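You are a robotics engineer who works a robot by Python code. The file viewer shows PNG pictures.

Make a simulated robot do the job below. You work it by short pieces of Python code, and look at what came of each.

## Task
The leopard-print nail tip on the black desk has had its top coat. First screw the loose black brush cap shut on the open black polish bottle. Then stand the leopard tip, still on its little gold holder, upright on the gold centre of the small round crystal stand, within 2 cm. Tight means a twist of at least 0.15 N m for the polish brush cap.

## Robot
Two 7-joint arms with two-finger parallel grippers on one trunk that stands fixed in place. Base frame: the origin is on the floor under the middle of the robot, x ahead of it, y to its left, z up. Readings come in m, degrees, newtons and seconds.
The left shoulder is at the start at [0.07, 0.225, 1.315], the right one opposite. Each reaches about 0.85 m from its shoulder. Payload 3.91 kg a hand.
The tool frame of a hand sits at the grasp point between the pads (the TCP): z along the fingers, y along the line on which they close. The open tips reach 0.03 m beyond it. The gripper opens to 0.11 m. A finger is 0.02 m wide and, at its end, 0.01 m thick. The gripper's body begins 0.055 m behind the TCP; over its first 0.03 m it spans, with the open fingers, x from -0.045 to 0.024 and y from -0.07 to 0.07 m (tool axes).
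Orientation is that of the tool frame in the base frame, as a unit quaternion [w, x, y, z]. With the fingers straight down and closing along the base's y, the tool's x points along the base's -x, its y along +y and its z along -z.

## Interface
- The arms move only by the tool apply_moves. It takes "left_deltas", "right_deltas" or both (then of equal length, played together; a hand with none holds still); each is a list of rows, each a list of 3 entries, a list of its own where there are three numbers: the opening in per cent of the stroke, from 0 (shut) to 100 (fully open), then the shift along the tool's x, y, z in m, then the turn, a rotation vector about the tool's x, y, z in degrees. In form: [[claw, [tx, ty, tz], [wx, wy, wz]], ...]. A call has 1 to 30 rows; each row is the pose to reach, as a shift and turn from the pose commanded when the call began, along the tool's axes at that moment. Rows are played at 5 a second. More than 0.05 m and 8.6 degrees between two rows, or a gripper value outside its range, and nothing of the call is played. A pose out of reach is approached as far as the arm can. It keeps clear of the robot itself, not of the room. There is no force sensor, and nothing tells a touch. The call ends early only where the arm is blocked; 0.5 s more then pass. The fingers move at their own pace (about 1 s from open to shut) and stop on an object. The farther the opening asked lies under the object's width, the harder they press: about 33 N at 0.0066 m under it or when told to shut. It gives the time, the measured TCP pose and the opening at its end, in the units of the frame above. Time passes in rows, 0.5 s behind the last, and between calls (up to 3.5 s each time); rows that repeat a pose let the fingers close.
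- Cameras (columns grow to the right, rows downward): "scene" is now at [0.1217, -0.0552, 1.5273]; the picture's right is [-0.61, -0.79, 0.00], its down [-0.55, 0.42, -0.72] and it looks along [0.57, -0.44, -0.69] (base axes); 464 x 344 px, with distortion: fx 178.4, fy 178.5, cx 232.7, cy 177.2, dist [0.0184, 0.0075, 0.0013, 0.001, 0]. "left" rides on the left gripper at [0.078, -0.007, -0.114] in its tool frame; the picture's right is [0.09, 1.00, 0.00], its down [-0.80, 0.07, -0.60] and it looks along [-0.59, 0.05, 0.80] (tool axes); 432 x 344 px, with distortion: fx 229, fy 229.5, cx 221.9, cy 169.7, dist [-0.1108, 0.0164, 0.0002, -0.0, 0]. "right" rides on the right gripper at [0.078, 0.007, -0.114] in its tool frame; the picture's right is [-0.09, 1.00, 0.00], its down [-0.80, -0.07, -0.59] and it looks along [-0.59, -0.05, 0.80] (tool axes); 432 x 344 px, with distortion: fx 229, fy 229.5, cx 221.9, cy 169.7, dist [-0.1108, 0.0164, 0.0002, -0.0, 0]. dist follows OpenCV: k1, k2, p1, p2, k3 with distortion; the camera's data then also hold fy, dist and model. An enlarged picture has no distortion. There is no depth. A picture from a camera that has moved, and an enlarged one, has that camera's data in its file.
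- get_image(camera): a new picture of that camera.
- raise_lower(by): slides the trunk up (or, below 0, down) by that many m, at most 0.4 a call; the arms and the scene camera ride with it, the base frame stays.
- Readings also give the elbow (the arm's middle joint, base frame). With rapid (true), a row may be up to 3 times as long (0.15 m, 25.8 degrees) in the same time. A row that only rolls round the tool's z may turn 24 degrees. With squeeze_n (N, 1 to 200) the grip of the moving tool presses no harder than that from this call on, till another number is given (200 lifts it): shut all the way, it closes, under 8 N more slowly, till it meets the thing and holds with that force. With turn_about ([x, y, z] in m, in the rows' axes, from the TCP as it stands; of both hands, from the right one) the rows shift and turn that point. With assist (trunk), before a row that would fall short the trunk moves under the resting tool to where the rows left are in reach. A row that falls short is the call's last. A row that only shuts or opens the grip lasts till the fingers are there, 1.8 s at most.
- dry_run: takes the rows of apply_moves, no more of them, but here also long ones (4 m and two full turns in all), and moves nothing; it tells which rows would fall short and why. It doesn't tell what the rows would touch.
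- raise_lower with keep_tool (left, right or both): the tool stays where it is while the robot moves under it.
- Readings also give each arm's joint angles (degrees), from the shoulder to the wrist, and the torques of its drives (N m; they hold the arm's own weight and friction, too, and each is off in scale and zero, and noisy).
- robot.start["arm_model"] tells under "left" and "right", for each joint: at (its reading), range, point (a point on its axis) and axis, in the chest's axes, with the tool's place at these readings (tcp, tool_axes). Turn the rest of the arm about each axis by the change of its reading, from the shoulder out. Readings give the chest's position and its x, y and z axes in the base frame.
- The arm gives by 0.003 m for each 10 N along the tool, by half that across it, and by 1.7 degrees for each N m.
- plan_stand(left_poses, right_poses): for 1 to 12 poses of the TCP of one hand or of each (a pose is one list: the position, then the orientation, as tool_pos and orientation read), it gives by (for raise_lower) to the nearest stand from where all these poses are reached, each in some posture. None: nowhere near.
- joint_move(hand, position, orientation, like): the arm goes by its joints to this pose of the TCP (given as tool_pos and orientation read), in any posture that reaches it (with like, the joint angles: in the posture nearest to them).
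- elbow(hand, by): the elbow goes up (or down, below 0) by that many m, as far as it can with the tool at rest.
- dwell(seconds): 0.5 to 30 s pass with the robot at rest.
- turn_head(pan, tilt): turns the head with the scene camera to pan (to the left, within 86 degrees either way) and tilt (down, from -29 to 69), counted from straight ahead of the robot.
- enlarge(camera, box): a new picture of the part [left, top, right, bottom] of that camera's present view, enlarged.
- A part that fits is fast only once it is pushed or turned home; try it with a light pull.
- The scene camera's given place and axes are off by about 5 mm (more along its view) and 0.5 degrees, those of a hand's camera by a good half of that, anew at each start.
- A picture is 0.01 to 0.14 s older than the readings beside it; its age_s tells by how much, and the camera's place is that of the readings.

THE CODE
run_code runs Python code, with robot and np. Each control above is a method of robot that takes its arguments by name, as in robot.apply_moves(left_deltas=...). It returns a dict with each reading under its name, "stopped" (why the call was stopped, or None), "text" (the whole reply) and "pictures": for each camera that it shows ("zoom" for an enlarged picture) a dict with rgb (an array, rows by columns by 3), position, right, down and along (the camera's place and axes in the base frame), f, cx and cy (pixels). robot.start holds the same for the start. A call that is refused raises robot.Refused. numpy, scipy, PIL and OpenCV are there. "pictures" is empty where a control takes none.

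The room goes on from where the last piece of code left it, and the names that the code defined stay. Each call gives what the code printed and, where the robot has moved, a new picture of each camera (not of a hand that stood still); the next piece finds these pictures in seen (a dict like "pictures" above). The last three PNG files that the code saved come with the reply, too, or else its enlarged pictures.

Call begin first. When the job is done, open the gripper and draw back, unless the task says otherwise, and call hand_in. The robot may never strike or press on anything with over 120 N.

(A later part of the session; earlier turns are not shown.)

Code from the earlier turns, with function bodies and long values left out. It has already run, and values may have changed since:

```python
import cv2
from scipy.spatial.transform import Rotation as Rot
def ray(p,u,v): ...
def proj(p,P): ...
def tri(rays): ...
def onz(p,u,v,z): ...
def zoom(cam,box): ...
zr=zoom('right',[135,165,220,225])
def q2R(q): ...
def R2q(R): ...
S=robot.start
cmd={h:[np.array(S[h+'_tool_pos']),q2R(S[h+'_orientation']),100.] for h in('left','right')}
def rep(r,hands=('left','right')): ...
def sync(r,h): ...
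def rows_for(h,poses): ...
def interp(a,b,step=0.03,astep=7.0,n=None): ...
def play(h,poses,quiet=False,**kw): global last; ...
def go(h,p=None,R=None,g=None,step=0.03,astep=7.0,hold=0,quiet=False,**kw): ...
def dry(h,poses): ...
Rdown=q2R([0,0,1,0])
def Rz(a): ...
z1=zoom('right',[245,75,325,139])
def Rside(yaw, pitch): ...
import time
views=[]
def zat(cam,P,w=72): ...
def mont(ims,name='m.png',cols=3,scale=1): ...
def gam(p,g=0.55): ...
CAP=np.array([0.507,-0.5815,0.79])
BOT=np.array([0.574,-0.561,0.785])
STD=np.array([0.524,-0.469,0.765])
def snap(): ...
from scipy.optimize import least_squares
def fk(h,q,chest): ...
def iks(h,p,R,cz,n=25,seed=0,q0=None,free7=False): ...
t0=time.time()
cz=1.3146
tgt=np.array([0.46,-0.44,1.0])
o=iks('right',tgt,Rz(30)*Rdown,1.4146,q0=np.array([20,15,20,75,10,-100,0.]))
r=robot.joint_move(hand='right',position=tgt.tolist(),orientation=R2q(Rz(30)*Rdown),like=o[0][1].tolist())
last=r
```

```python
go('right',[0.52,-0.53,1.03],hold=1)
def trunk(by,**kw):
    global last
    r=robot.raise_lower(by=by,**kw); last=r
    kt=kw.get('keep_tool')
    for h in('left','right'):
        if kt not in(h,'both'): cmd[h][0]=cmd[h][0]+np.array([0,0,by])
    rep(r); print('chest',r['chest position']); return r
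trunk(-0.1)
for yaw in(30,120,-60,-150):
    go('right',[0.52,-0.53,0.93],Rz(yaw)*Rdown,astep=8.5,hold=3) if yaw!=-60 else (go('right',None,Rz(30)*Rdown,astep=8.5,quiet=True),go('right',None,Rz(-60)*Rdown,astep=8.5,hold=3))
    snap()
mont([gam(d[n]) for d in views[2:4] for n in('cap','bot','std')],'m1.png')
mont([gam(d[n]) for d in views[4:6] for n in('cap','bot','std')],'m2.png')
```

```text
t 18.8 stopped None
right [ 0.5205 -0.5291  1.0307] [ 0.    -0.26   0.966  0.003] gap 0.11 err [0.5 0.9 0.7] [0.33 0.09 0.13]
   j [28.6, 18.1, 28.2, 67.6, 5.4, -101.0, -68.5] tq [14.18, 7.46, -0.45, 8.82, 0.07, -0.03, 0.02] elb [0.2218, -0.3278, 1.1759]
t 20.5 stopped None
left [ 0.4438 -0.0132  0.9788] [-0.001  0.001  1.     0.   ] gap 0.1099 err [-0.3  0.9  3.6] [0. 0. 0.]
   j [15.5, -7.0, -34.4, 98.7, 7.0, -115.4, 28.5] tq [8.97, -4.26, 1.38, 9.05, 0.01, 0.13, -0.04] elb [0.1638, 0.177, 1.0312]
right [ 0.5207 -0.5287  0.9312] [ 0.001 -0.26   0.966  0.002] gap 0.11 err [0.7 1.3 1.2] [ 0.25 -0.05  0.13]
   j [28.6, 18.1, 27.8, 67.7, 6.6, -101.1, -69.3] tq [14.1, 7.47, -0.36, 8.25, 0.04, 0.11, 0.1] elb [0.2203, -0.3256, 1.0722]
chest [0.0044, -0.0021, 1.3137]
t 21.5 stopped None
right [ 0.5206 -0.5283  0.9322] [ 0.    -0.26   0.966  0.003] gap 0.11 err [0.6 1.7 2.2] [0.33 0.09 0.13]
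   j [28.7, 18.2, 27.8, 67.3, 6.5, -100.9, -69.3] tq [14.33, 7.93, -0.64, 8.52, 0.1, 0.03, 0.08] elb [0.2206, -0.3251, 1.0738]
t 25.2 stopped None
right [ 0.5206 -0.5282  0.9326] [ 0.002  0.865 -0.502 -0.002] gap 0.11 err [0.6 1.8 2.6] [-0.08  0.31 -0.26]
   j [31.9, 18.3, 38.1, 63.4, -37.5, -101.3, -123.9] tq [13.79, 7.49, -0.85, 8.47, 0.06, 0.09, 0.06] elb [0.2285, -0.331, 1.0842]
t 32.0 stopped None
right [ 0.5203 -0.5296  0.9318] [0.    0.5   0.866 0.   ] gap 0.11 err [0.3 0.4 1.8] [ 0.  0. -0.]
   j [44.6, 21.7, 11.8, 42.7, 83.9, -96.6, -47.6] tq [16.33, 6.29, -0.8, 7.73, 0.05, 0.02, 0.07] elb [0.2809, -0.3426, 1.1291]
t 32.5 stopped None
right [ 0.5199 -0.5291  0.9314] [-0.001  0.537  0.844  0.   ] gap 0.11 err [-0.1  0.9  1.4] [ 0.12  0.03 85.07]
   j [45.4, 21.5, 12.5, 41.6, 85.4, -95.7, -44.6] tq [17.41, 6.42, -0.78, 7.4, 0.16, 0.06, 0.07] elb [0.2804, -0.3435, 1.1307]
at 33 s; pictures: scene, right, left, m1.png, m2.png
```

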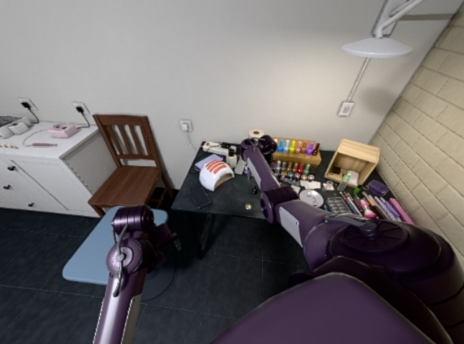

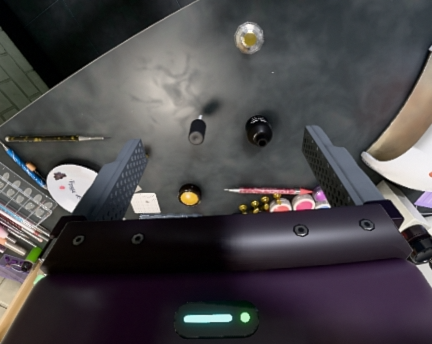

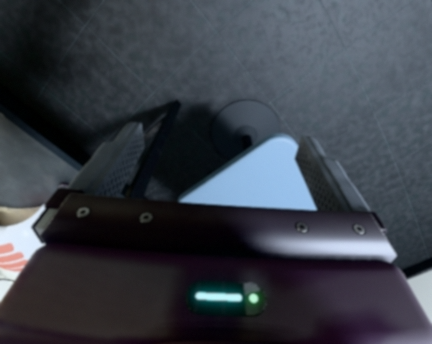

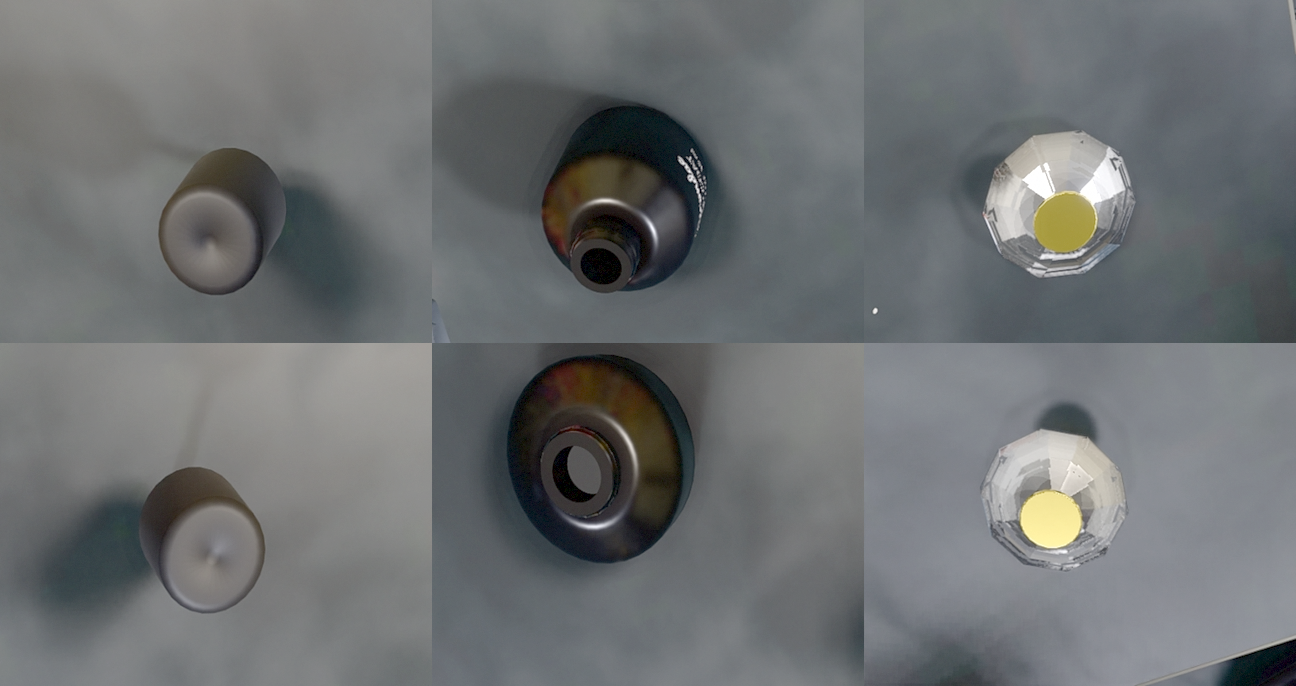

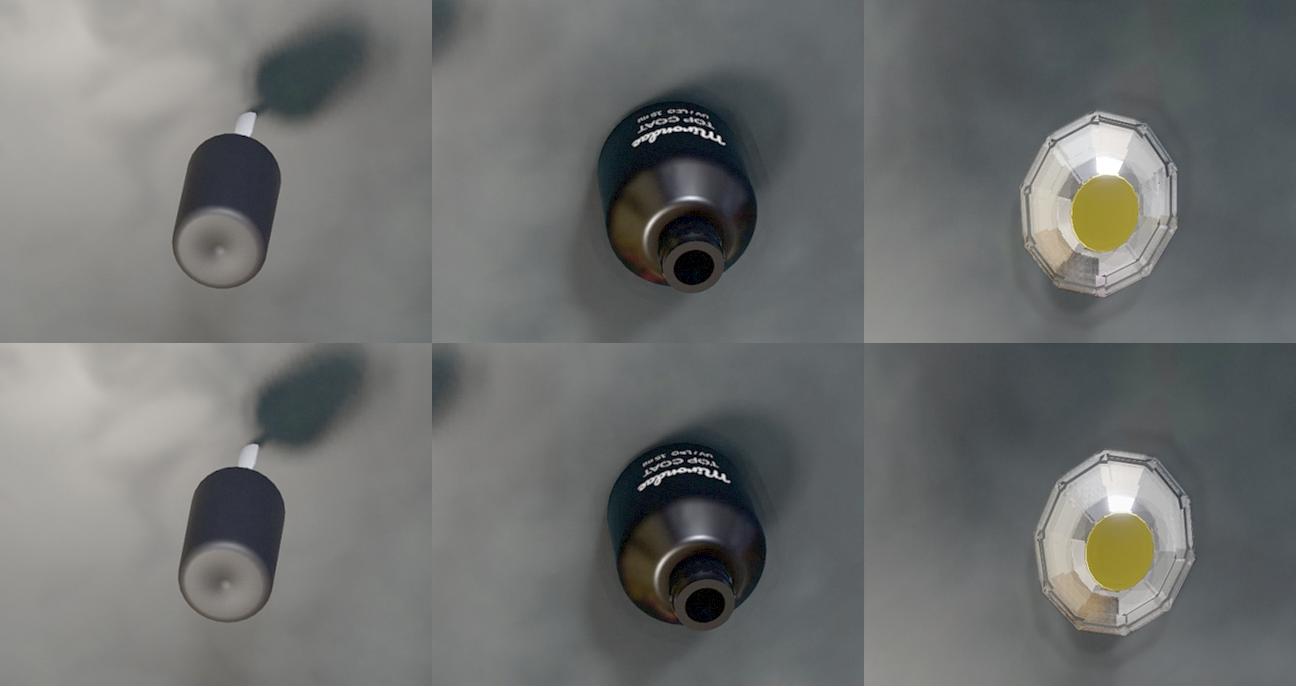

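```python
print(last['text'])
sync(last,'right')
def play(h,poses,quiet=False,**kw):
    global last
    for i in range(0,len(poses),30):
        ch=poses[i:i+30]
        r=robot.apply_moves(**{h+'_deltas':rows_for(h,ch)},**kw)
        cmd[h]=[np.array(ch[-1][0],float),ch[-1][1],ch[-1][2]]
        last=r
        odd=[l for l in r['text'].split('\n') if not l.startswith(('t:','left_','right_','trunk travel','chest','head pan','left joints allow','right joints allow'))]
        if r['stopped'] or odd:
            print('NOTE',r['stopped'],odd); rep(r,(h,))
            if r['stopped'] or any('reach' in l or 'short' in l for l in odd):
                sync(r,h); raise RuntimeError('move fell short')
    if not quiet: rep(r,(h,))
    return r
obs={'cap':[(210,231),(204,225),(208,243),(213,214),(219,249),(224,240)],
'bot':[(218,270),(140,227),(169,266),(144,131),(261,267),(272,262)],
'std':[(219,223),(182,200),(201,222),(187,176),(241,213),(255,209)]}
def corr(p,c):
    B=np.c_[p['right'],p['down'],p['along']]
    q=dict(p); q['position']=np.array(p['position'])+B@c[:3]
    B2=B@Rot.from_rotvec(c[3:]).as_matrix()
    q['right'],q['down'],q['along']=B2.T
    return q
def res(x):
    c=x[:6];out=[]
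    for k,n in enumerate(obs):
        P=x[6+3*k:9+3*k]
        for v,uv in zip(views,obs[n]):
            out+=list((proj(corr(v[n],c),P)-uv)/3.0)
    return np.r_[out,c[:3]/0.003,c[3:]/np.radians(0.3)]
for n in obs: print(n,tri([ray(v[n],*uv) for v,uv in zip(views,obs[n])]))
s=least_squares(res,np.r_[np.zeros(6),CAP,BOT,STD],x_scale=0.01)
CR=s.x[:6];print(CR[:3]*1000,np.degrees(CR[3:]),s.x[6:].reshape(3,3));print((s.fun*3).round(1))
print(np.sqrt(np.diag(np.linalg.inv(s.jac.T@s.jac)))*1000)
```

```text
t: 32.5
left_tool_pos: [0.444, -0.0145, 0.9766]
left_orientation: [-0.001, 0.001, 1.0, 0.0]
left_finger_gap: 0.1099
left_joint angles: [15.4, -7.0, -34.4, 98.8, 7.1, -115.4, 28.6]
left_joint torques: [9.22, -4.73, 1.2, 9.26, -0.08, 0.03, -0.02]
left_elbow: [0.1642, 0.1746, 1.0341]
right_tool_pos: [0.5199, -0.5291, 0.9314]
right_orientation: [-0.001, 0.537, 0.844, 0.0]
right_finger_gap: 0.11
right_joint angles: [45.4, 21.5, 12.5, 41.6, 85.4, -95.7, -44.6]
right_joint torques: [17.41, 6.42, -0.78, 7.4, 0.16, 0.06, 0.07]
right_elbow: [0.2804, -0.3435, 1.1307]
right hand out of reach, approached as far as the arm can: row 1 (row 1: the arm would meet the robot's body; short by 0.0 m and 3.0 degrees)
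right joints allow a turn about the tool's z of: [0.0, 0.0]
trunk travel left (down, up): [-0.81, 0.13]
chest position: [0.0064, -0.0029, 1.3136]
chest axes: [[1.0, 0.0, -0.0041], [0.0, 1.0, 0.0019], [0.0041, -0.0019, 1.0]]
head pan, tilt: [-37.7, 43.7]
cap (array([ 0.5098, -0.5794,  0.8217]), [0.0011577154527805634, 0.0007474222795589064, 0.0011918751931474878, 0.00012009240064752228, 0.0007454364691680531, 0.0008522241010708819])
bot (array([ 0.5865, -0.5659,  0.8071]), [0.001001274062573273, 0.000836002234160509, 0.0013904166966717125, 0.0005566286106310865, 0.0007620187888437151, 0.00034336563127287706])
std (array([ 0.5314, -0.4708,  0.7747]), [0.0007184541394522003, 0.000977659000455331, 0.0011139030532187869, 0.0003769318639853359, 0.0007128144686732055, 0.001210026732941338])
[-0.4351 -2.5537 -2.2677] [-0.2024  0.0403  0.1779] [[ 0.5093 -0.5808  0.8152]
 [ 0.5885 -0.5671  0.8001]
 [ 0.5318 -0.4689  0.7674]]
[ 3.5  4.3  2.9 -0.1 -4.2 -4.1 -0.9  1.5  3.2 -3.6 -2.5  2.2  2.4  3.2  1.7  0.8 -5.9 -2.2  2.5  1.   3.4 -2.8 -1.  -0.1  0.8  3.3  2.7  1.9 -4.7 -0.8 -0.4
 -0.5  3.2 -1.7 -6.  -1.6 -0.4 -2.6 -2.3 -2.   0.4  1.8]
[1.0524 2.2059 2.5966 4.2948 4.1915 4.6999 0.4168 0.8138 4.8921 1.1326 0.7293 5.2062 0.484  1.0713 5.7886]
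at 33 s; pictures: none, as the robot has not moved
```

```python
def Rt(yaw,tilt): return Rz(yaw)*Rot.from_euler('y',-tilt,degrees=True)*Rdown
CAP=np.array([0.5093,-0.5808,0.785]);BOT=np.array([0.5885,-0.5671,0.78]);STD=np.array([0.5318,-0.4689,0.762])
go('right',[0.47,-0.51,0.93],Rt(-35,30),astep=6)
go('right',[0.46,-0.51,0.865],None,step=0.02,hold=3)
d=snap()
d['cap']=zat('right',CAP,110); d['bot']=zat('right',BOT,90)
mont([gam(d[n]) for n in('cap','bot','std')],'m1.png',scale=1.3)
```

```text
NOTE None ["right hand out of reach, approached as far as the arm can: row 1 (row 1: the arm would meet the robot's body; short by 0.007 m and 5.0 degrees)"]
t 32.8 stopped None
right [ 0.5206 -0.5288  0.9306] [-0.001  0.537  0.844  0.   ] gap 0.11 err [ 50.6 -18.8   0.6] [ 23.26  19.62 -29.25]
   j [45.4, 21.5, 12.5, 41.6, 85.5, -95.7, -44.6] tq [16.91, 6.8, -1.14, 7.6, 0.04, 0.01, 0.02] elb [0.2804, -0.3435, 1.1307]
Traceback (most recent call last):
  File "code16", line 3, in <module>
    go('right',[0.47,-0.51,0.93],Rt(-35,30),astep=6)
    ~~^^^^^^^^^^^^^^^^^^^^^^^^^^^^^^^^^^^^^^^^^^^^^^
  File "code4", line 39, in go
    return play(h,ps,quiet,**kw)
  File "code15", line 14, in play
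    sync(r,h); raise RuntimeError('move fell short')
               ^^^^^^^^^^^^^^^^^^^^^^^^^^^^^^^^^^^^^
RuntimeError: move fell short
at 33 s; pictures: scene
```

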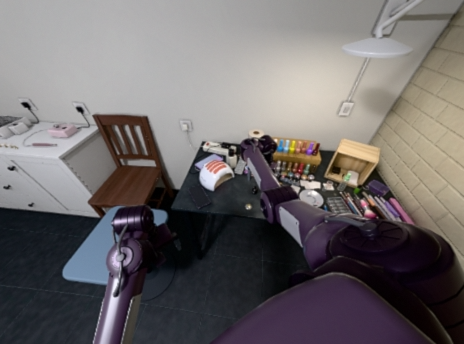

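```python
def dtext(r): return [l for l in r['text'].split('\n') if not l.startswith(('t:','left_','right_','trunk travel','chest','head pan'))]
p,R,g=cmd['right']
for nm,pp,RR in [('yaw+5',p,Rz(5)*R),('yaw+20',p,Rz(20)*R),('tilt',p,Rt(-65,8)),('out',p+[0.02,-0.015,0],R),('down',p+[0,0,-0.02],R),('in',p+[-0.02,0.015,0],R),('tilt2',p+[0.03,-0.02,0],Rz(-35)*Rot.from_euler('y',-8,degrees=True)*Rz(35)*R)]:
    r=robot.dry_run(right_deltas=rows_for('right',[(pp,RR,g)])); print(nm,dtext(r))
```

```text
yaw+5 ['every row is in reach']
yaw+20 ['every row is in reach']
tilt ['every row is in reach']
out ['every row is in reach']
down ['every row is in reach']
in ["right hand would fall short: row 1 (row 1: the arm would meet the robot's body; short by 0.025 m and 0.0 degrees; another posture of the arm reaches the last pose; with assist the robot looks for a place from which the rows are in reach)"]
tilt2 ['every row is in reach']
at 33 s; pictures: scene
```

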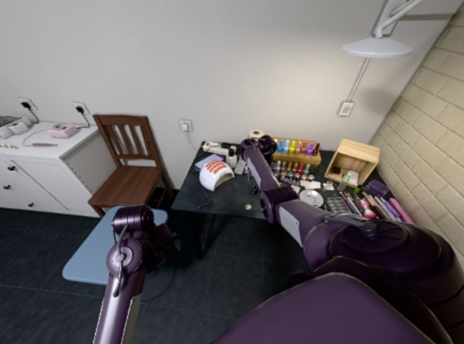

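```python
go('right',[0.52,-0.53,0.93],Rt(20,0),astep=6)
go('right',[0.52,-0.53,0.92],Rt(-10,30),astep=6)
go('right',[0.47,-0.51,0.91],Rt(-35,35),astep=6)
go('right',[0.46,-0.51,0.865],None,step=0.02,hold=3)
d=snap()
d['cap']=zat('right',CAP,110); d['bot']=zat('right',BOT,90)
mont([gam(d[n]) for n in('cap','bot','std')],'m1.png',scale=1.3)
```

```text
t 36.9 stopped None
right [ 0.5183 -0.5301  0.9293] [ 0.    -0.173  0.985  0.001] gap 0.11 err [-1.7 -0.1 -0.7] [ 0.11  0.02 -0.08]
   j [31.0, 20.6, 18.0, 62.6, 41.4, -101.1, -87.0] tq [15.26, 7.52, 0.21, 7.93, 0.04, 0.1, 0.06] elb [0.2328, -0.3357, 1.0866]
t 38.9 stopped None
right [ 0.5184 -0.5298  0.9204] [ 0.257  0.084  0.962 -0.021] gap 0.11 err [-1.6  0.2  0.4] [0.17 0.07 0.06]
   j [35.9, -6.1, 57.2, 83.5, 42.3, -73.3, -90.2] tq [14.21, 5.2, -5.37, 7.22, -0.58, -0.07, 0.03] elb [0.2565, -0.2089, 1.0786]
t 41.5 stopped None
right [ 0.4692 -0.5085  0.9111] [ 0.288  0.286  0.909 -0.092] gap 0.11 err [-0.8  1.5  1.1] [-0.24 -0.09  0.02]
   j [4.0, -5.1, 38.4, 101.8, 8.5, -66.0, -14.3] tq [8.69, 4.88, -1.62, 8.72, -0.18, 0.5, 0.03] elb [0.1065, -0.2121, 1.015]
t 43.0 stopped None
right [ 0.4595 -0.5082  0.8657] [ 0.288  0.285  0.91  -0.091] gap 0.11 err [-0.5  1.8  0.7] [-0.15 -0.07  0.19]
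   j [3.5, -7.2, 41.6, 96.5, 4.9, -59.1, -14.2] tq [8.07, 4.5, -2.09, 8.74, -0.11, 0.66, 0.07] elb [0.1048, -0.1984, 1.0196]
at 43 s; pictures: scene, right, m1.png
```

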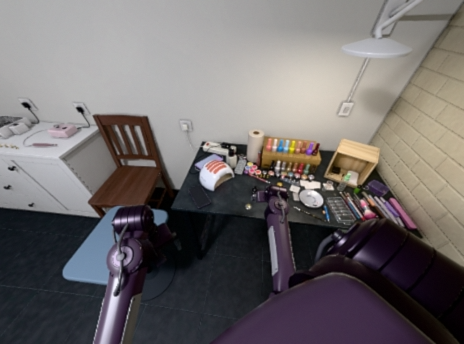

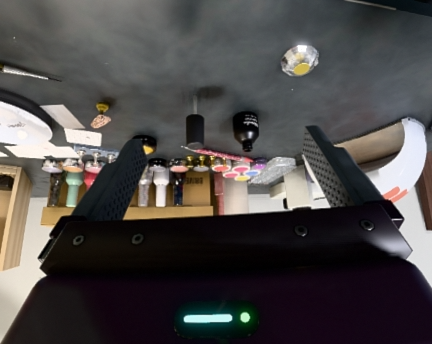

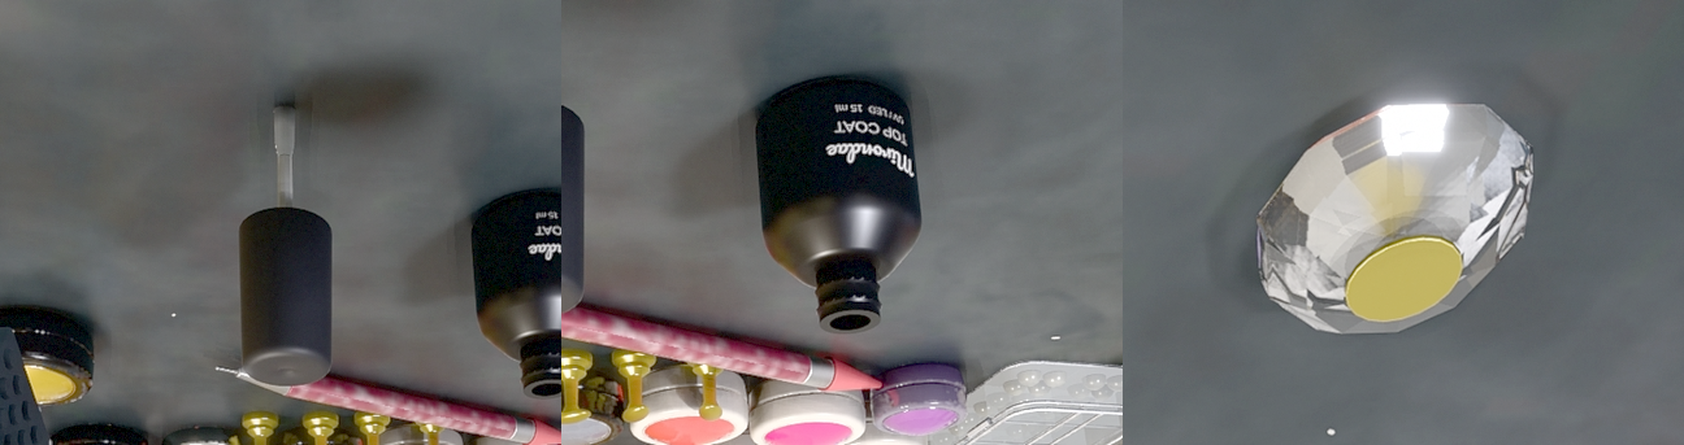

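```python
obs['cap'].append((220.8,283.8));obs['bot'].append((221.8,246));obs['std'].append((216.8,214.6))
extra=[(zr,2,(331,108)),(z1,0,(196,182))]
def res2(x):
    out=list(res(x))
    for p,k,uv in extra: out+=list((proj(corr(p,x[:6]),x[6+3*k:9+3*k])-uv)/3.0)
    return np.array(out)
s=least_squares(res2,s.x,x_scale=0.01)
CR=s.x[:6];print(CR[:3]*1000,np.degrees(CR[3:]),s.x[6:].reshape(3,3));print((s.fun*3).round(1))
print(np.sqrt(np.diag(np.linalg.inv(s.jac.T@s.jac)))*1000)
CAPT,NECK,GOLD=s.x[6:].reshape(3,3)
def onaxis(p,u,v,xy):
    o,dd=ray(p,u,v); t=((np.array(xy[:2])-o[:2])@dd[:2])/(dd[:2]@dd[:2]); return o+t*dd
print('brush tip',onaxis(corr(d['cap'],CR),218.5,80,CAPT))
def overlay(p,circles,sc=3,pts=(),g=0.55,flip=False):
    im=cv2.resize(gam(p,g),None,fx=sc,fy=sc,interpolation=cv2.INTER_CUBIC)
    for c in circles:
        C,rad=c[:2]; B=c[2] if len(c)>2 else np.eye(3)
        for a in np.linspace(0,2*np.pi,40,endpoint=False):
            uv=(proj(p,np.array(C)+rad*(np.cos(a)*B[:,0]+np.sin(a)*B[:,1]))+0.5)*sc-0.5
            cv2.circle(im,(int(round(uv[0])),int(round(uv[1]))),1,(0,255,0),-1)
    for P in pts:
        uv=(proj(p,P)+0.5)*sc-0.5; cv2.drawMarker(im,(int(round(uv[0])),int(round(uv[1]))),(255,0,0),cv2.MARKER_CROSS,10,1)
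    return im[::-1,::-1].copy() if flip else im
Z=np.array([0,0,1.])
mont([overlay(corr(d['cap'],CR),[(CAPT,0.0095),(CAPT-0.032*Z,0.0095)],2),overlay(corr(d['bot'],CR),[(NECK,0.0065),(NECK,0.004),(NECK-0.011*Z,0.0065),(NECK-0.021*Z,0.0165),(NECK-0.05*Z,0.0165)],2)],cols=2)
```

```text
[-1.1413 -4.3415  1.8908] [-0.1843  0.2545  0.0201] [[ 0.5096 -0.5803  0.8135]
 [ 0.5879 -0.5664  0.7985]
 [ 0.5315 -0.4694  0.7657]]
[ 4.5  3.9  3.4  0.7 -4.2 -4.1 -0.5  1.5  3.3 -3.3 -2.6  2.6  0.  -0.5  3.   2.6  2.   1.2 -6.1 -2.1  2.4  0.5  3.6 -3.  -1.  -0.2 -1.   0.5  1.1  2.7  2.3
  1.6 -4.9 -1.3 -0.8 -1.   3.4 -2.3 -6.  -2.3 -2.1  0.8 -1.1 -4.3  1.9 -1.8  2.5  0.2  3.7  1.4 -1.5  0.9]
[0.8617 1.3053 1.347  3.2154 3.101  3.3125 0.2729 0.2992 1.1532 0.4619 0.3702 1.0975 0.3558 0.3774 0.8256]
brush tip [ 0.5097 -0.5802  0.75  ]
at 43 s; pictures: m.png
```

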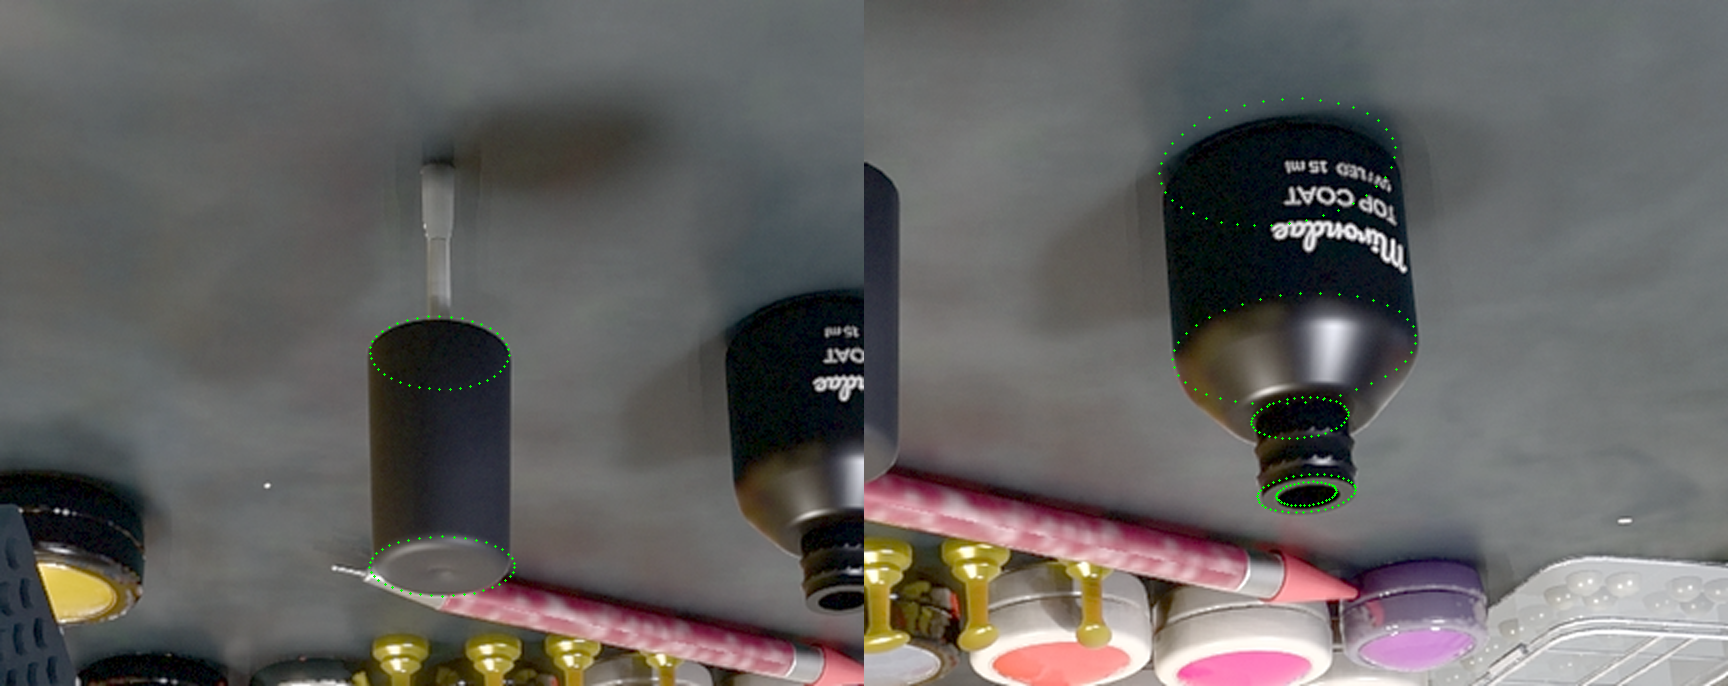

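```python
TIP=np.array([0.449,-0.672,0.762])
zt1=zat('right',TIP,60)
def tool(r,h='right'): return np.array(r[h+'_tool_pos']),q2R(r[h+'_orientation'])
def totool(p,r,h='right'):
    P,R=tool(r,h); q=dict(p); q['position']=R.inv().apply(np.array(p['position'])-P)
    for k in('right','down','along'): q[k]=R.inv().apply(p[k])
    return q
fz={}
for g in(30,0):
    go('right',g=g,hold=3)
    fz[g]=(totool(zoom('right',[162,80,282,175]),last),last['right_finger_gap'])
ims=[cv2.resize(gam(zt1)[::-1,::-1],None,fx=2,fy=2,interpolation=cv2.INTER_CUBIC)]
for g in fz:
    p,gap=fz[g]; ims.append(overlay(corr(p,CR),[],2,pts=[(sx*0.01,sy*gap/2,z) for sx in(-1,1) for sy in(-1,1) for z in(0.03,0.0)]))
mont(ims,cols=2)
print(fz[0][0]['position'])
```

```text
t 45.2 stopped None
right [ 0.4594 -0.5085  0.8652] [ 0.287  0.285  0.91  -0.091] gap 0.033 err [-0.6  1.5  0.2] [-0.12  0.03  0.18]
   j [3.6, -7.1, 41.7, 96.4, 4.9, -59.3, -14.2] tq [8.02, 4.23, -2.03, 9.09, -0.11, 0.6, 0.07] elb [0.1037, -0.2017, 1.0157]
t 46.6 stopped None
right [ 0.4607 -0.5103  0.8662] [ 0.286  0.285  0.911 -0.09 ] gap 0.0001 err [ 0.7 -0.3  1.2] [0.03 0.13 0.24]
   j [3.6, -7.1, 41.7, 96.5, 4.9, -59.5, -14.2] tq [8.34, 4.67, -1.98, 9.09, -0.1, 0.58, 0.08] elb [0.1003, -0.2012, 1.0181]
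[ 0.0789  0.0082 -0.1136]
at 47 s; pictures: scene, right, m.png
```

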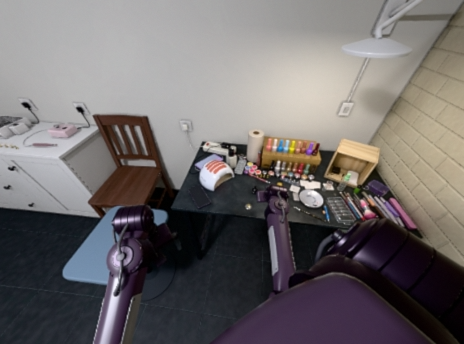

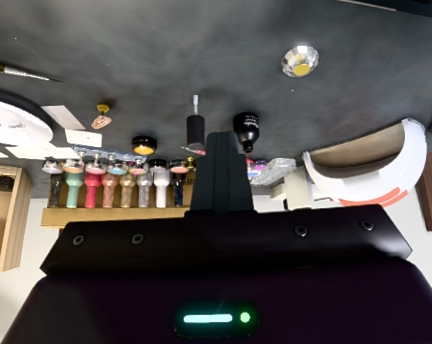

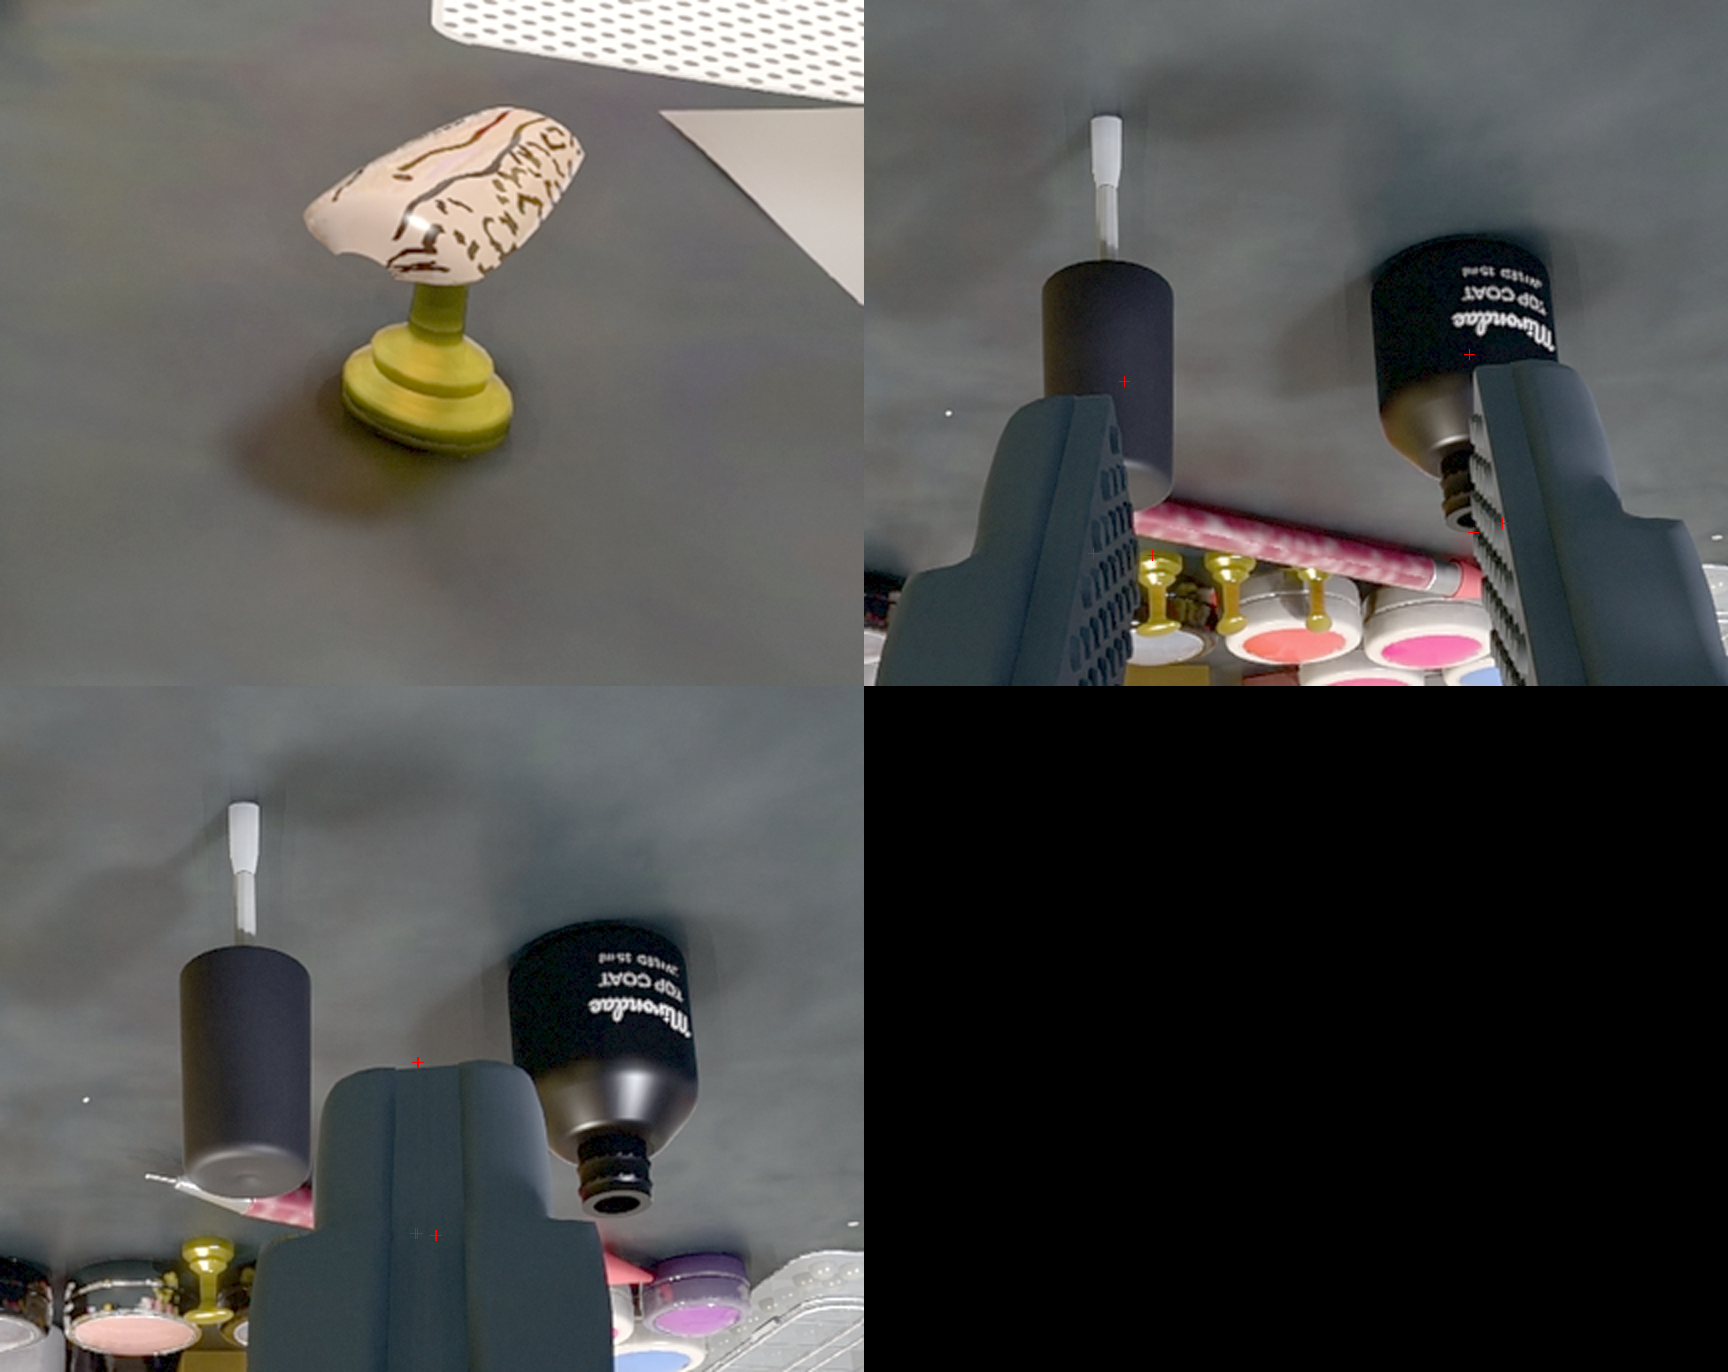

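```python
sync(last,'left')
tgt=np.array([0.50,-0.06,0.96]); RL=Rside(-38,0)
o=iks('left',tgt,RL,1.3146,q0=np.array([31,14,-85,73,40,-3,-138.])); print(o)
r=robot.joint_move(hand='left',position=tgt.tolist(),orientation=R2q(RL),like=o[0][1].tolist()); last=r
cmd['left'][0]=tgt; cmd['left'][1]=RL
print(dtext(r)); rep(r)
# mean camera-in-tool mount of the right camera
Ts=[totool(v['full'],v['r']) for v in views]
print(np.array([t['position'] for t in Ts])); print(np.array([t['along'] for t in Ts]))
```

```text
[(np.float64(49.13277202253286), array([  17.3634,   26.1328,  -70.1437,   92.3346,   28.8811,    1.2126, -150.2656]), array([0.1603, 0.3401, 1.0516]))]
[]
t 51.5 stopped None
left [ 0.4991 -0.0603  0.9601] [ 0.231  0.668 -0.23   0.669] gap 0.1099 err [-0.9 -0.3  0.1] [-0.1  -0.05 -0.05]
   j [18.1, 26.8, -71.4, 93.0, 29.9, 1.0, -149.7] tq [7.14, 0.94, 5.17, 9.14, 1.02, 0.81, -0.01] elb [0.1594, 0.3435, 1.0549]
right [ 0.4612 -0.51    0.8662] [ 0.285  0.285  0.91  -0.091] gap 0.0001 err [1.2 0.  1.2] [-0.06  0.24  0.16]
   j [3.7, -7.1, 41.7, 96.2, 4.9, -59.3, -14.2] tq [8.08, 4.2, -2.03, 8.99, -0.12, 0.57, 0.07] elb [0.1041, -0.2004, 1.0203]
[[ 0.0777  0.0059 -0.1143]
 [ 0.0787  0.0052 -0.112 ]
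 [ 0.0773  0.007  -0.1122]
 [ 0.0794  0.0059 -0.1135]
 [ 0.0771  0.0077 -0.1131]
 [ 0.0774  0.0087 -0.1121]
 [ 0.0765  0.0067 -0.1125]]
[[-0.5922 -0.0513  0.8041]
 [-0.592  -0.0559  0.804 ]
 [-0.5915 -0.0535  0.8045]
 [-0.5917 -0.0516  0.8046]
 [-0.5908 -0.053   0.805 ]
 [-0.5916 -0.0497  0.8047]
 [-0.5935 -0.0521  0.8032]]
at 52 s; pictures: scene, left
```

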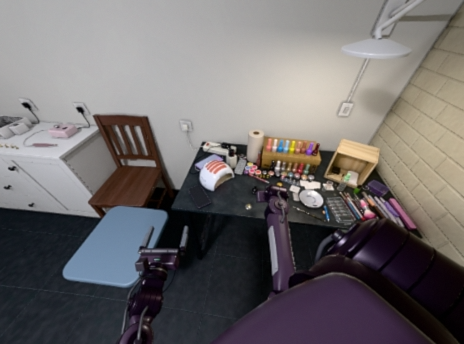

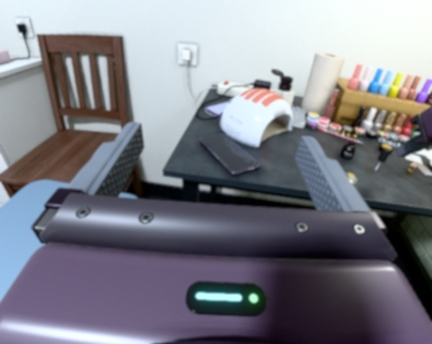

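```python
go('right',[0.48,-0.52,0.93],None,g=36)
go('right',[0.50,-0.56,0.95],Rt(20,10),astep=6)
go('right',[CAPT[0],CAPT[1],0.985],Rt(55,0),astep=6)
trunk(-0.10)
go('left',[0.52,-0.20,0.85],Rside(-62,0),hold=2)
go('right',[CAPT[0],CAPT[1],0.865],None,step=0.01,hold=3)
zl=zat('left',CAP+[0,0,0.025],72); zr2=zat('right',CAPT,110)
```

```text
t 53.1 stopped None
right [ 0.4789 -0.5201  0.9291] [ 0.285  0.285  0.911 -0.09 ] gap 0.0399 err [-1.1 -0.1 -0.9] [0.06 0.24 0.23]
   j [6.5, -2.2, 38.4, 100.7, 8.3, -69.3, -13.8] tq [9.48, 5.57, -1.48, 8.56, -0.13, 0.63, 0.08] elb [0.1182, -0.2268, 1.0186]
t 55.9 stopped None
right [ 0.4992 -0.5598  0.9492] [ 0.085 -0.174  0.981  0.013] gap 0.0399 err [-0.8  0.2 -0.8] [-0.27  0.05  0.1 ]
   j [29.8, 14.7, 48.5, 72.7, -22.6, -100.0, -47.2] tq [12.66, 8.17, -2.4, 8.47, 0.07, 0.23, 0.12] elb [0.2266, -0.3153, 1.0742]
t 58.2 stopped None
right [ 0.5094 -0.5806  0.9836] [-0.001 -0.463  0.886  0.   ] gap 0.0399 err [-0.2058 -0.3458 -1.4   ] [-0.05  0.1   0.18]
   j [37.2, 23.4, 41.8, 61.5, -36.1, -106.3, -66.3] tq [14.12, 8.85, -1.75, 8.51, 0.13, 0.05, 0.1] elb [0.2446, -0.3573, 1.1098]
t 60.0 stopped None
left [ 0.4993 -0.0596  0.8603] [ 0.231  0.668 -0.231  0.668] gap 0.1099 err [-0.7  0.4  0.3] [ 0.    0.   -0.15]
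   j [17.3, 26.8, -70.2, 93.4, 29.1, 1.2, -150.4] tq [7.08, 0.22, 5.37, 9.13, 1.15, 0.97, 0.02] elb [0.1598, 0.3424, 0.952]
right [ 0.5091 -0.5813  0.8856] [-0.001 -0.463  0.886  0.   ] gap 0.0399 err [-0.5058 -1.0458  0.6   ] [-0.05  0.1   0.18]
   j [37.4, 23.5, 41.8, 61.4, -36.3, -106.6, -66.3] tq [14.15, 9.6, -1.85, 8.04, 0.22, 0.12, 0.07] elb [0.2466, -0.3592, 1.0078]
chest [0.0046, -0.0015, 1.2142]
t 61.8 stopped None
left [ 0.5207 -0.201   0.8493] [ 0.365  0.607 -0.363  0.605] gap 0.1099 err [ 0.7 -1.  -0.7] [-0.06  0.22  0.02]
   j [33.4, 9.0, -75.3, 68.2, 8.8, 15.0, -142.8] tq [11.22, -3.83, 6.05, 8.31, 1.29, 0.76, -0.05] elb [0.2385, 0.2526, 0.9649]
t 63.1 stopped None
right [ 0.5093 -0.5811  0.8639] [-0.002 -0.463  0.886  0.001] gap 0.0399 err [-0.3058 -0.8458 -1.1   ] [-0.    0.26  0.18]
   j [35.8, 23.9, 41.0, 59.5, -36.0, -103.3, -65.8] tq [14.87, 9.68, -1.48, 8.25, 0.17, 0.07, 0.1] elb [0.2392, -0.3605, 1.0057]
at 63 s; pictures: scene, right, left, 131_zoom.png, 133_zoom.png
```

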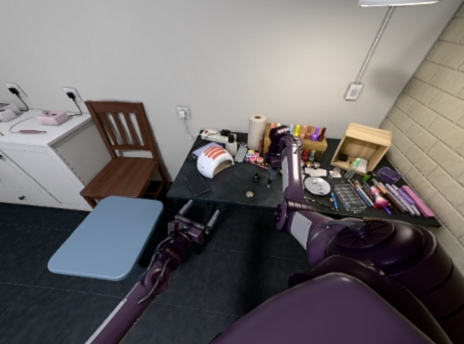

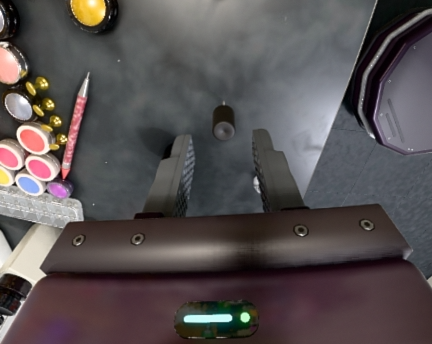

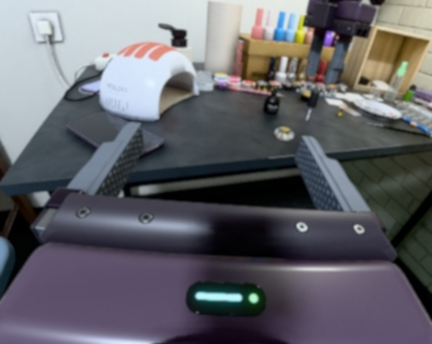

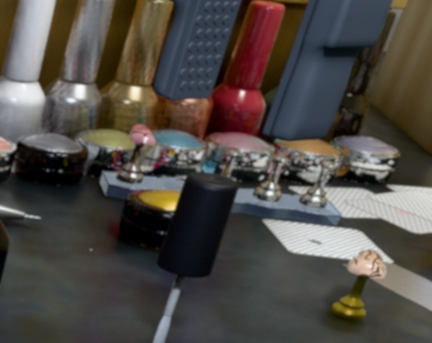

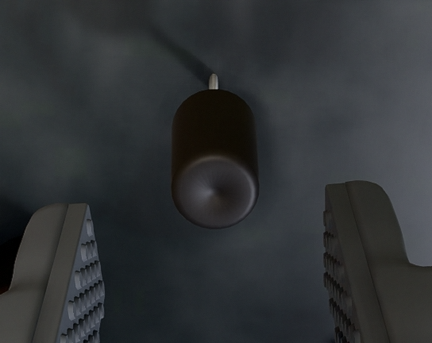

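```python
Ts+= [fz[30][0],fz[0][0],totool(zr2,last),totool(S['pictures']['right'],S)]
def meanmount(Ts):
    B=Rot.from_matrix([np.c_[t['right'],t['down'],t['along']] for t in Ts]).mean().as_matrix()
    return np.mean([t['position'] for t in Ts],0),B
MP,MB=meanmount(Ts); print(MP,MB.T)
MP=np.array([0.078,0.007,-0.1137])
def intool(p):
    q=dict(p); q['position']=MP; q['right'],q['down'],q['along']=MB.T
    return corr(q,CR)
t=intool(zr2)
a,b=onz(t,87,203,0.03),onz(t,326,184,0.03); print(a,b,(a+b)/2)
t30=intool(fz[30][0]); a,b=onz(t30,124,197.5,0.03),onz(t30,305.5,183.5,0.03); print(a,b,(a+b)/2)
print(onz(intool(fz[0][0]),214,189.5,0.03))
print('cap in tool',onz(t,216,191,0.864-0.8135),'brush',onz(t,213.5,74,0.864-0.75))
```

```text
[ 0.0779  0.0067 -0.113 ] [[-0.0877  0.9961  0.0009]
 [-0.8011 -0.07   -0.5944]
 [-0.592  -0.0528  0.8042]]
[ 0.0088 -0.0213  0.03  ] [0.0088 0.0213 0.03  ] [ 0.0088 -0.      0.03  ]
[ 0.0088 -0.0175  0.03  ] [0.0087 0.0176 0.03  ] [0.0088 0.0001 0.03  ]
[0.009 0.    0.03 ]
cap in tool [-0.0013  0.0012  0.0505] brush [-0.0001  0.0014  0.114 ]
at 63 s; pictures: none, as the robot has not moved
```

```python
def tmove(h,d,**kw): return go(h,cmd[h][0]+cmd[h][1].apply(d),**kw)
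tmove('right',[-0.0008,0.001,0.02],step=0.008,quiet=True)
go('right',[*cmd['right'][0][:2],0.822],step=0.006,hold=3)
zr2=zoom('right',[172,110,272,190]); zl=zat('left',CAP+[0,0,0.01],60)
t=intool(zr2); h=last['right_tool_pos'][2]
mont([overlay(t,[((0,0,h-0.8135),0.0095),((0,0,h-0.782),0.0095)],2,pts=[(0,0,h-0.75),(0,0,h-0.8135)]),cv2.resize(gam(zl,0.7),None,fx=2,fy=2)],cols=2)
```

```text
t 65.7 stopped None
right [ 0.5088 -0.5797  0.822 ] [-0.001 -0.463  0.886  0.   ] gap 0.0399 err [-0.4455 -0.6747  0.    ] [-0.05  0.1   0.18]
   j [33.2, 25.1, 38.5, 54.9, -35.0, -96.4, -65.2] tq [14.26, 9.31, -0.63, 8.45, 0.11, 0.0, 0.07] elb [0.2258, -0.361, 0.9992]
at 66 s; pictures: scene, right, m.png
```

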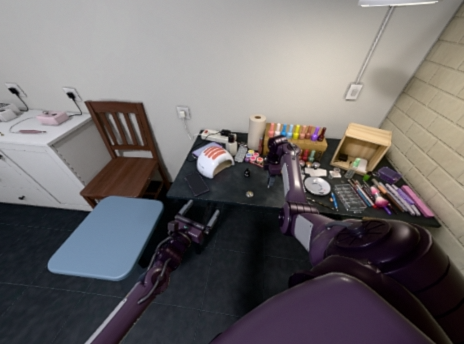

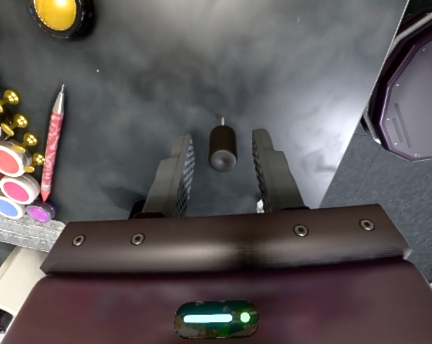

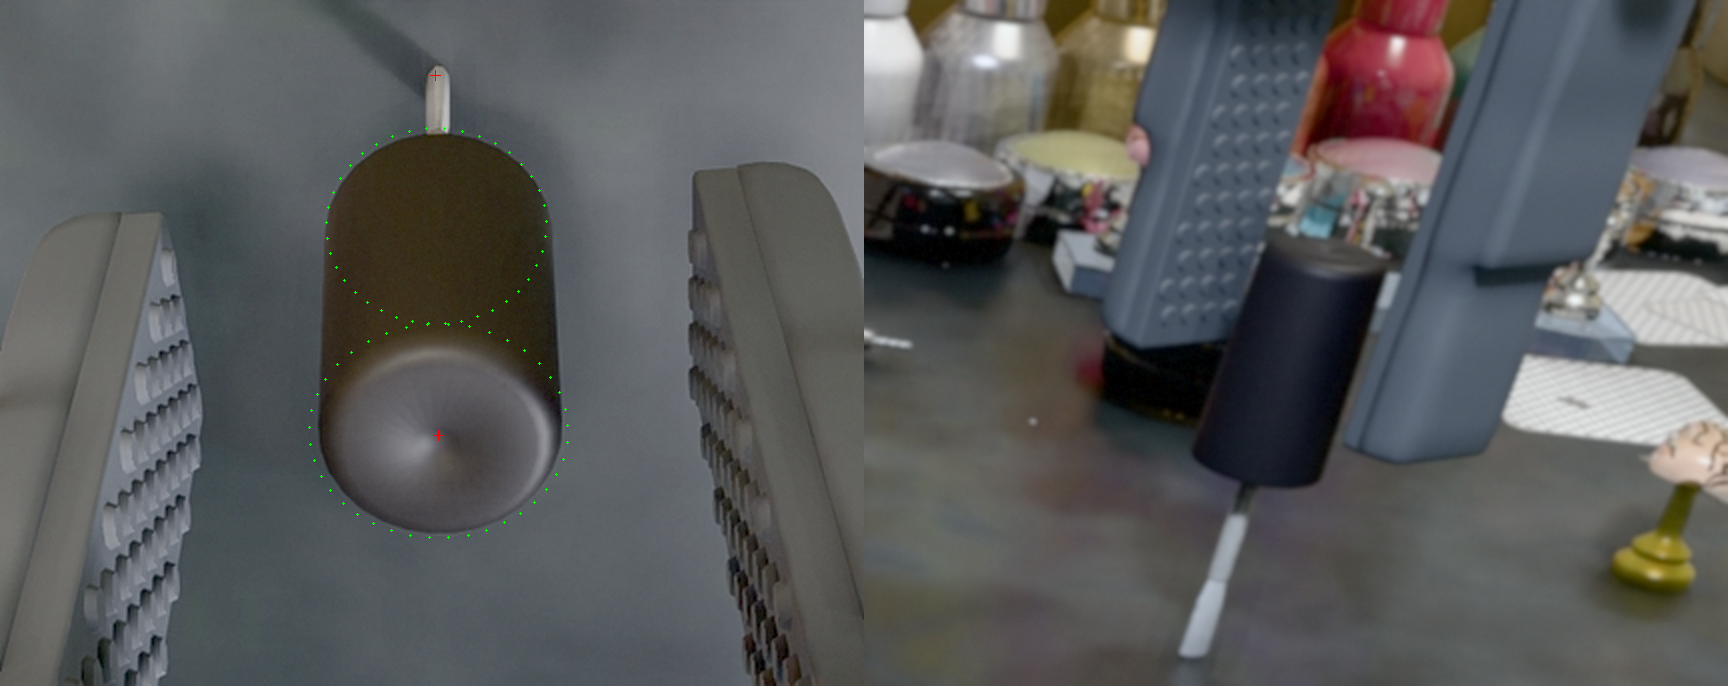

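```python
go('right',g=22,hold=2,quiet=True)
go('right',g=0,hold=4,squeeze_n=7)
go('right',g=0,hold=2,squeeze_n=20)
go('right',cmd['right'][0]+[0,0,0.02],step=0.005,hold=2)
zr2=zoom('right',[172,110,272,190]); zl=zat('left',CAP+[0,0,0.03],60)
t=intool(zr2); h=0.822
mont([overlay(t,[((0,0,h-0.8135),0.0095),((0,0,h-0.782),0.0095)],2,pts=[(0,0,h-0.75),(0,0,h-0.8135)]),cv2.resize(gam(zl,0.7),None,fx=2,fy=2)],cols=2)
```

```text
t 69.3 stopped None
right [ 0.5089 -0.5795  0.8215] [-0.001 -0.463  0.886  0.   ] gap 0.0184 err [-0.3455 -0.4747 -0.5   ] [-0.05  0.1   0.18]
   j [33.2, 25.1, 38.4, 54.9, -34.9, -96.2, -65.1] tq [13.4, 9.12, -0.85, 7.92, 0.09, -0.07, 0.06] elb [0.2279, -0.3644, 0.9986]
t 70.0 stopped None
right [ 0.5091 -0.5798  0.8215] [-0.001 -0.464  0.886  0.   ] gap 0.018 err [-0.1455 -0.7747 -0.5   ] [-0.05  0.1   0.28]
   j [33.4, 25.3, 38.3, 54.4, -34.8, -96.2, -65.2] tq [13.83, 10.0, -0.72, 7.84, 0.14, 0.15, 0.08] elb [0.2311, -0.3644, 1.0002]
t 71.5 stopped None
right [ 0.5101 -0.58    0.8416] [ 0.    -0.464  0.886 -0.001] gap 0.0179 err [ 0.8545 -0.9747 -0.4   ] [-0.1  -0.05  0.28]
   j [34.6, 24.7, 39.5, 56.8, -35.5, -99.5, -65.2] tq [14.64, 9.73, -0.83, 8.18, 0.13, 0.03, 0.03] elb [0.2336, -0.3619, 1.0021]
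at 72 s; pictures: scene, right, m.png
```

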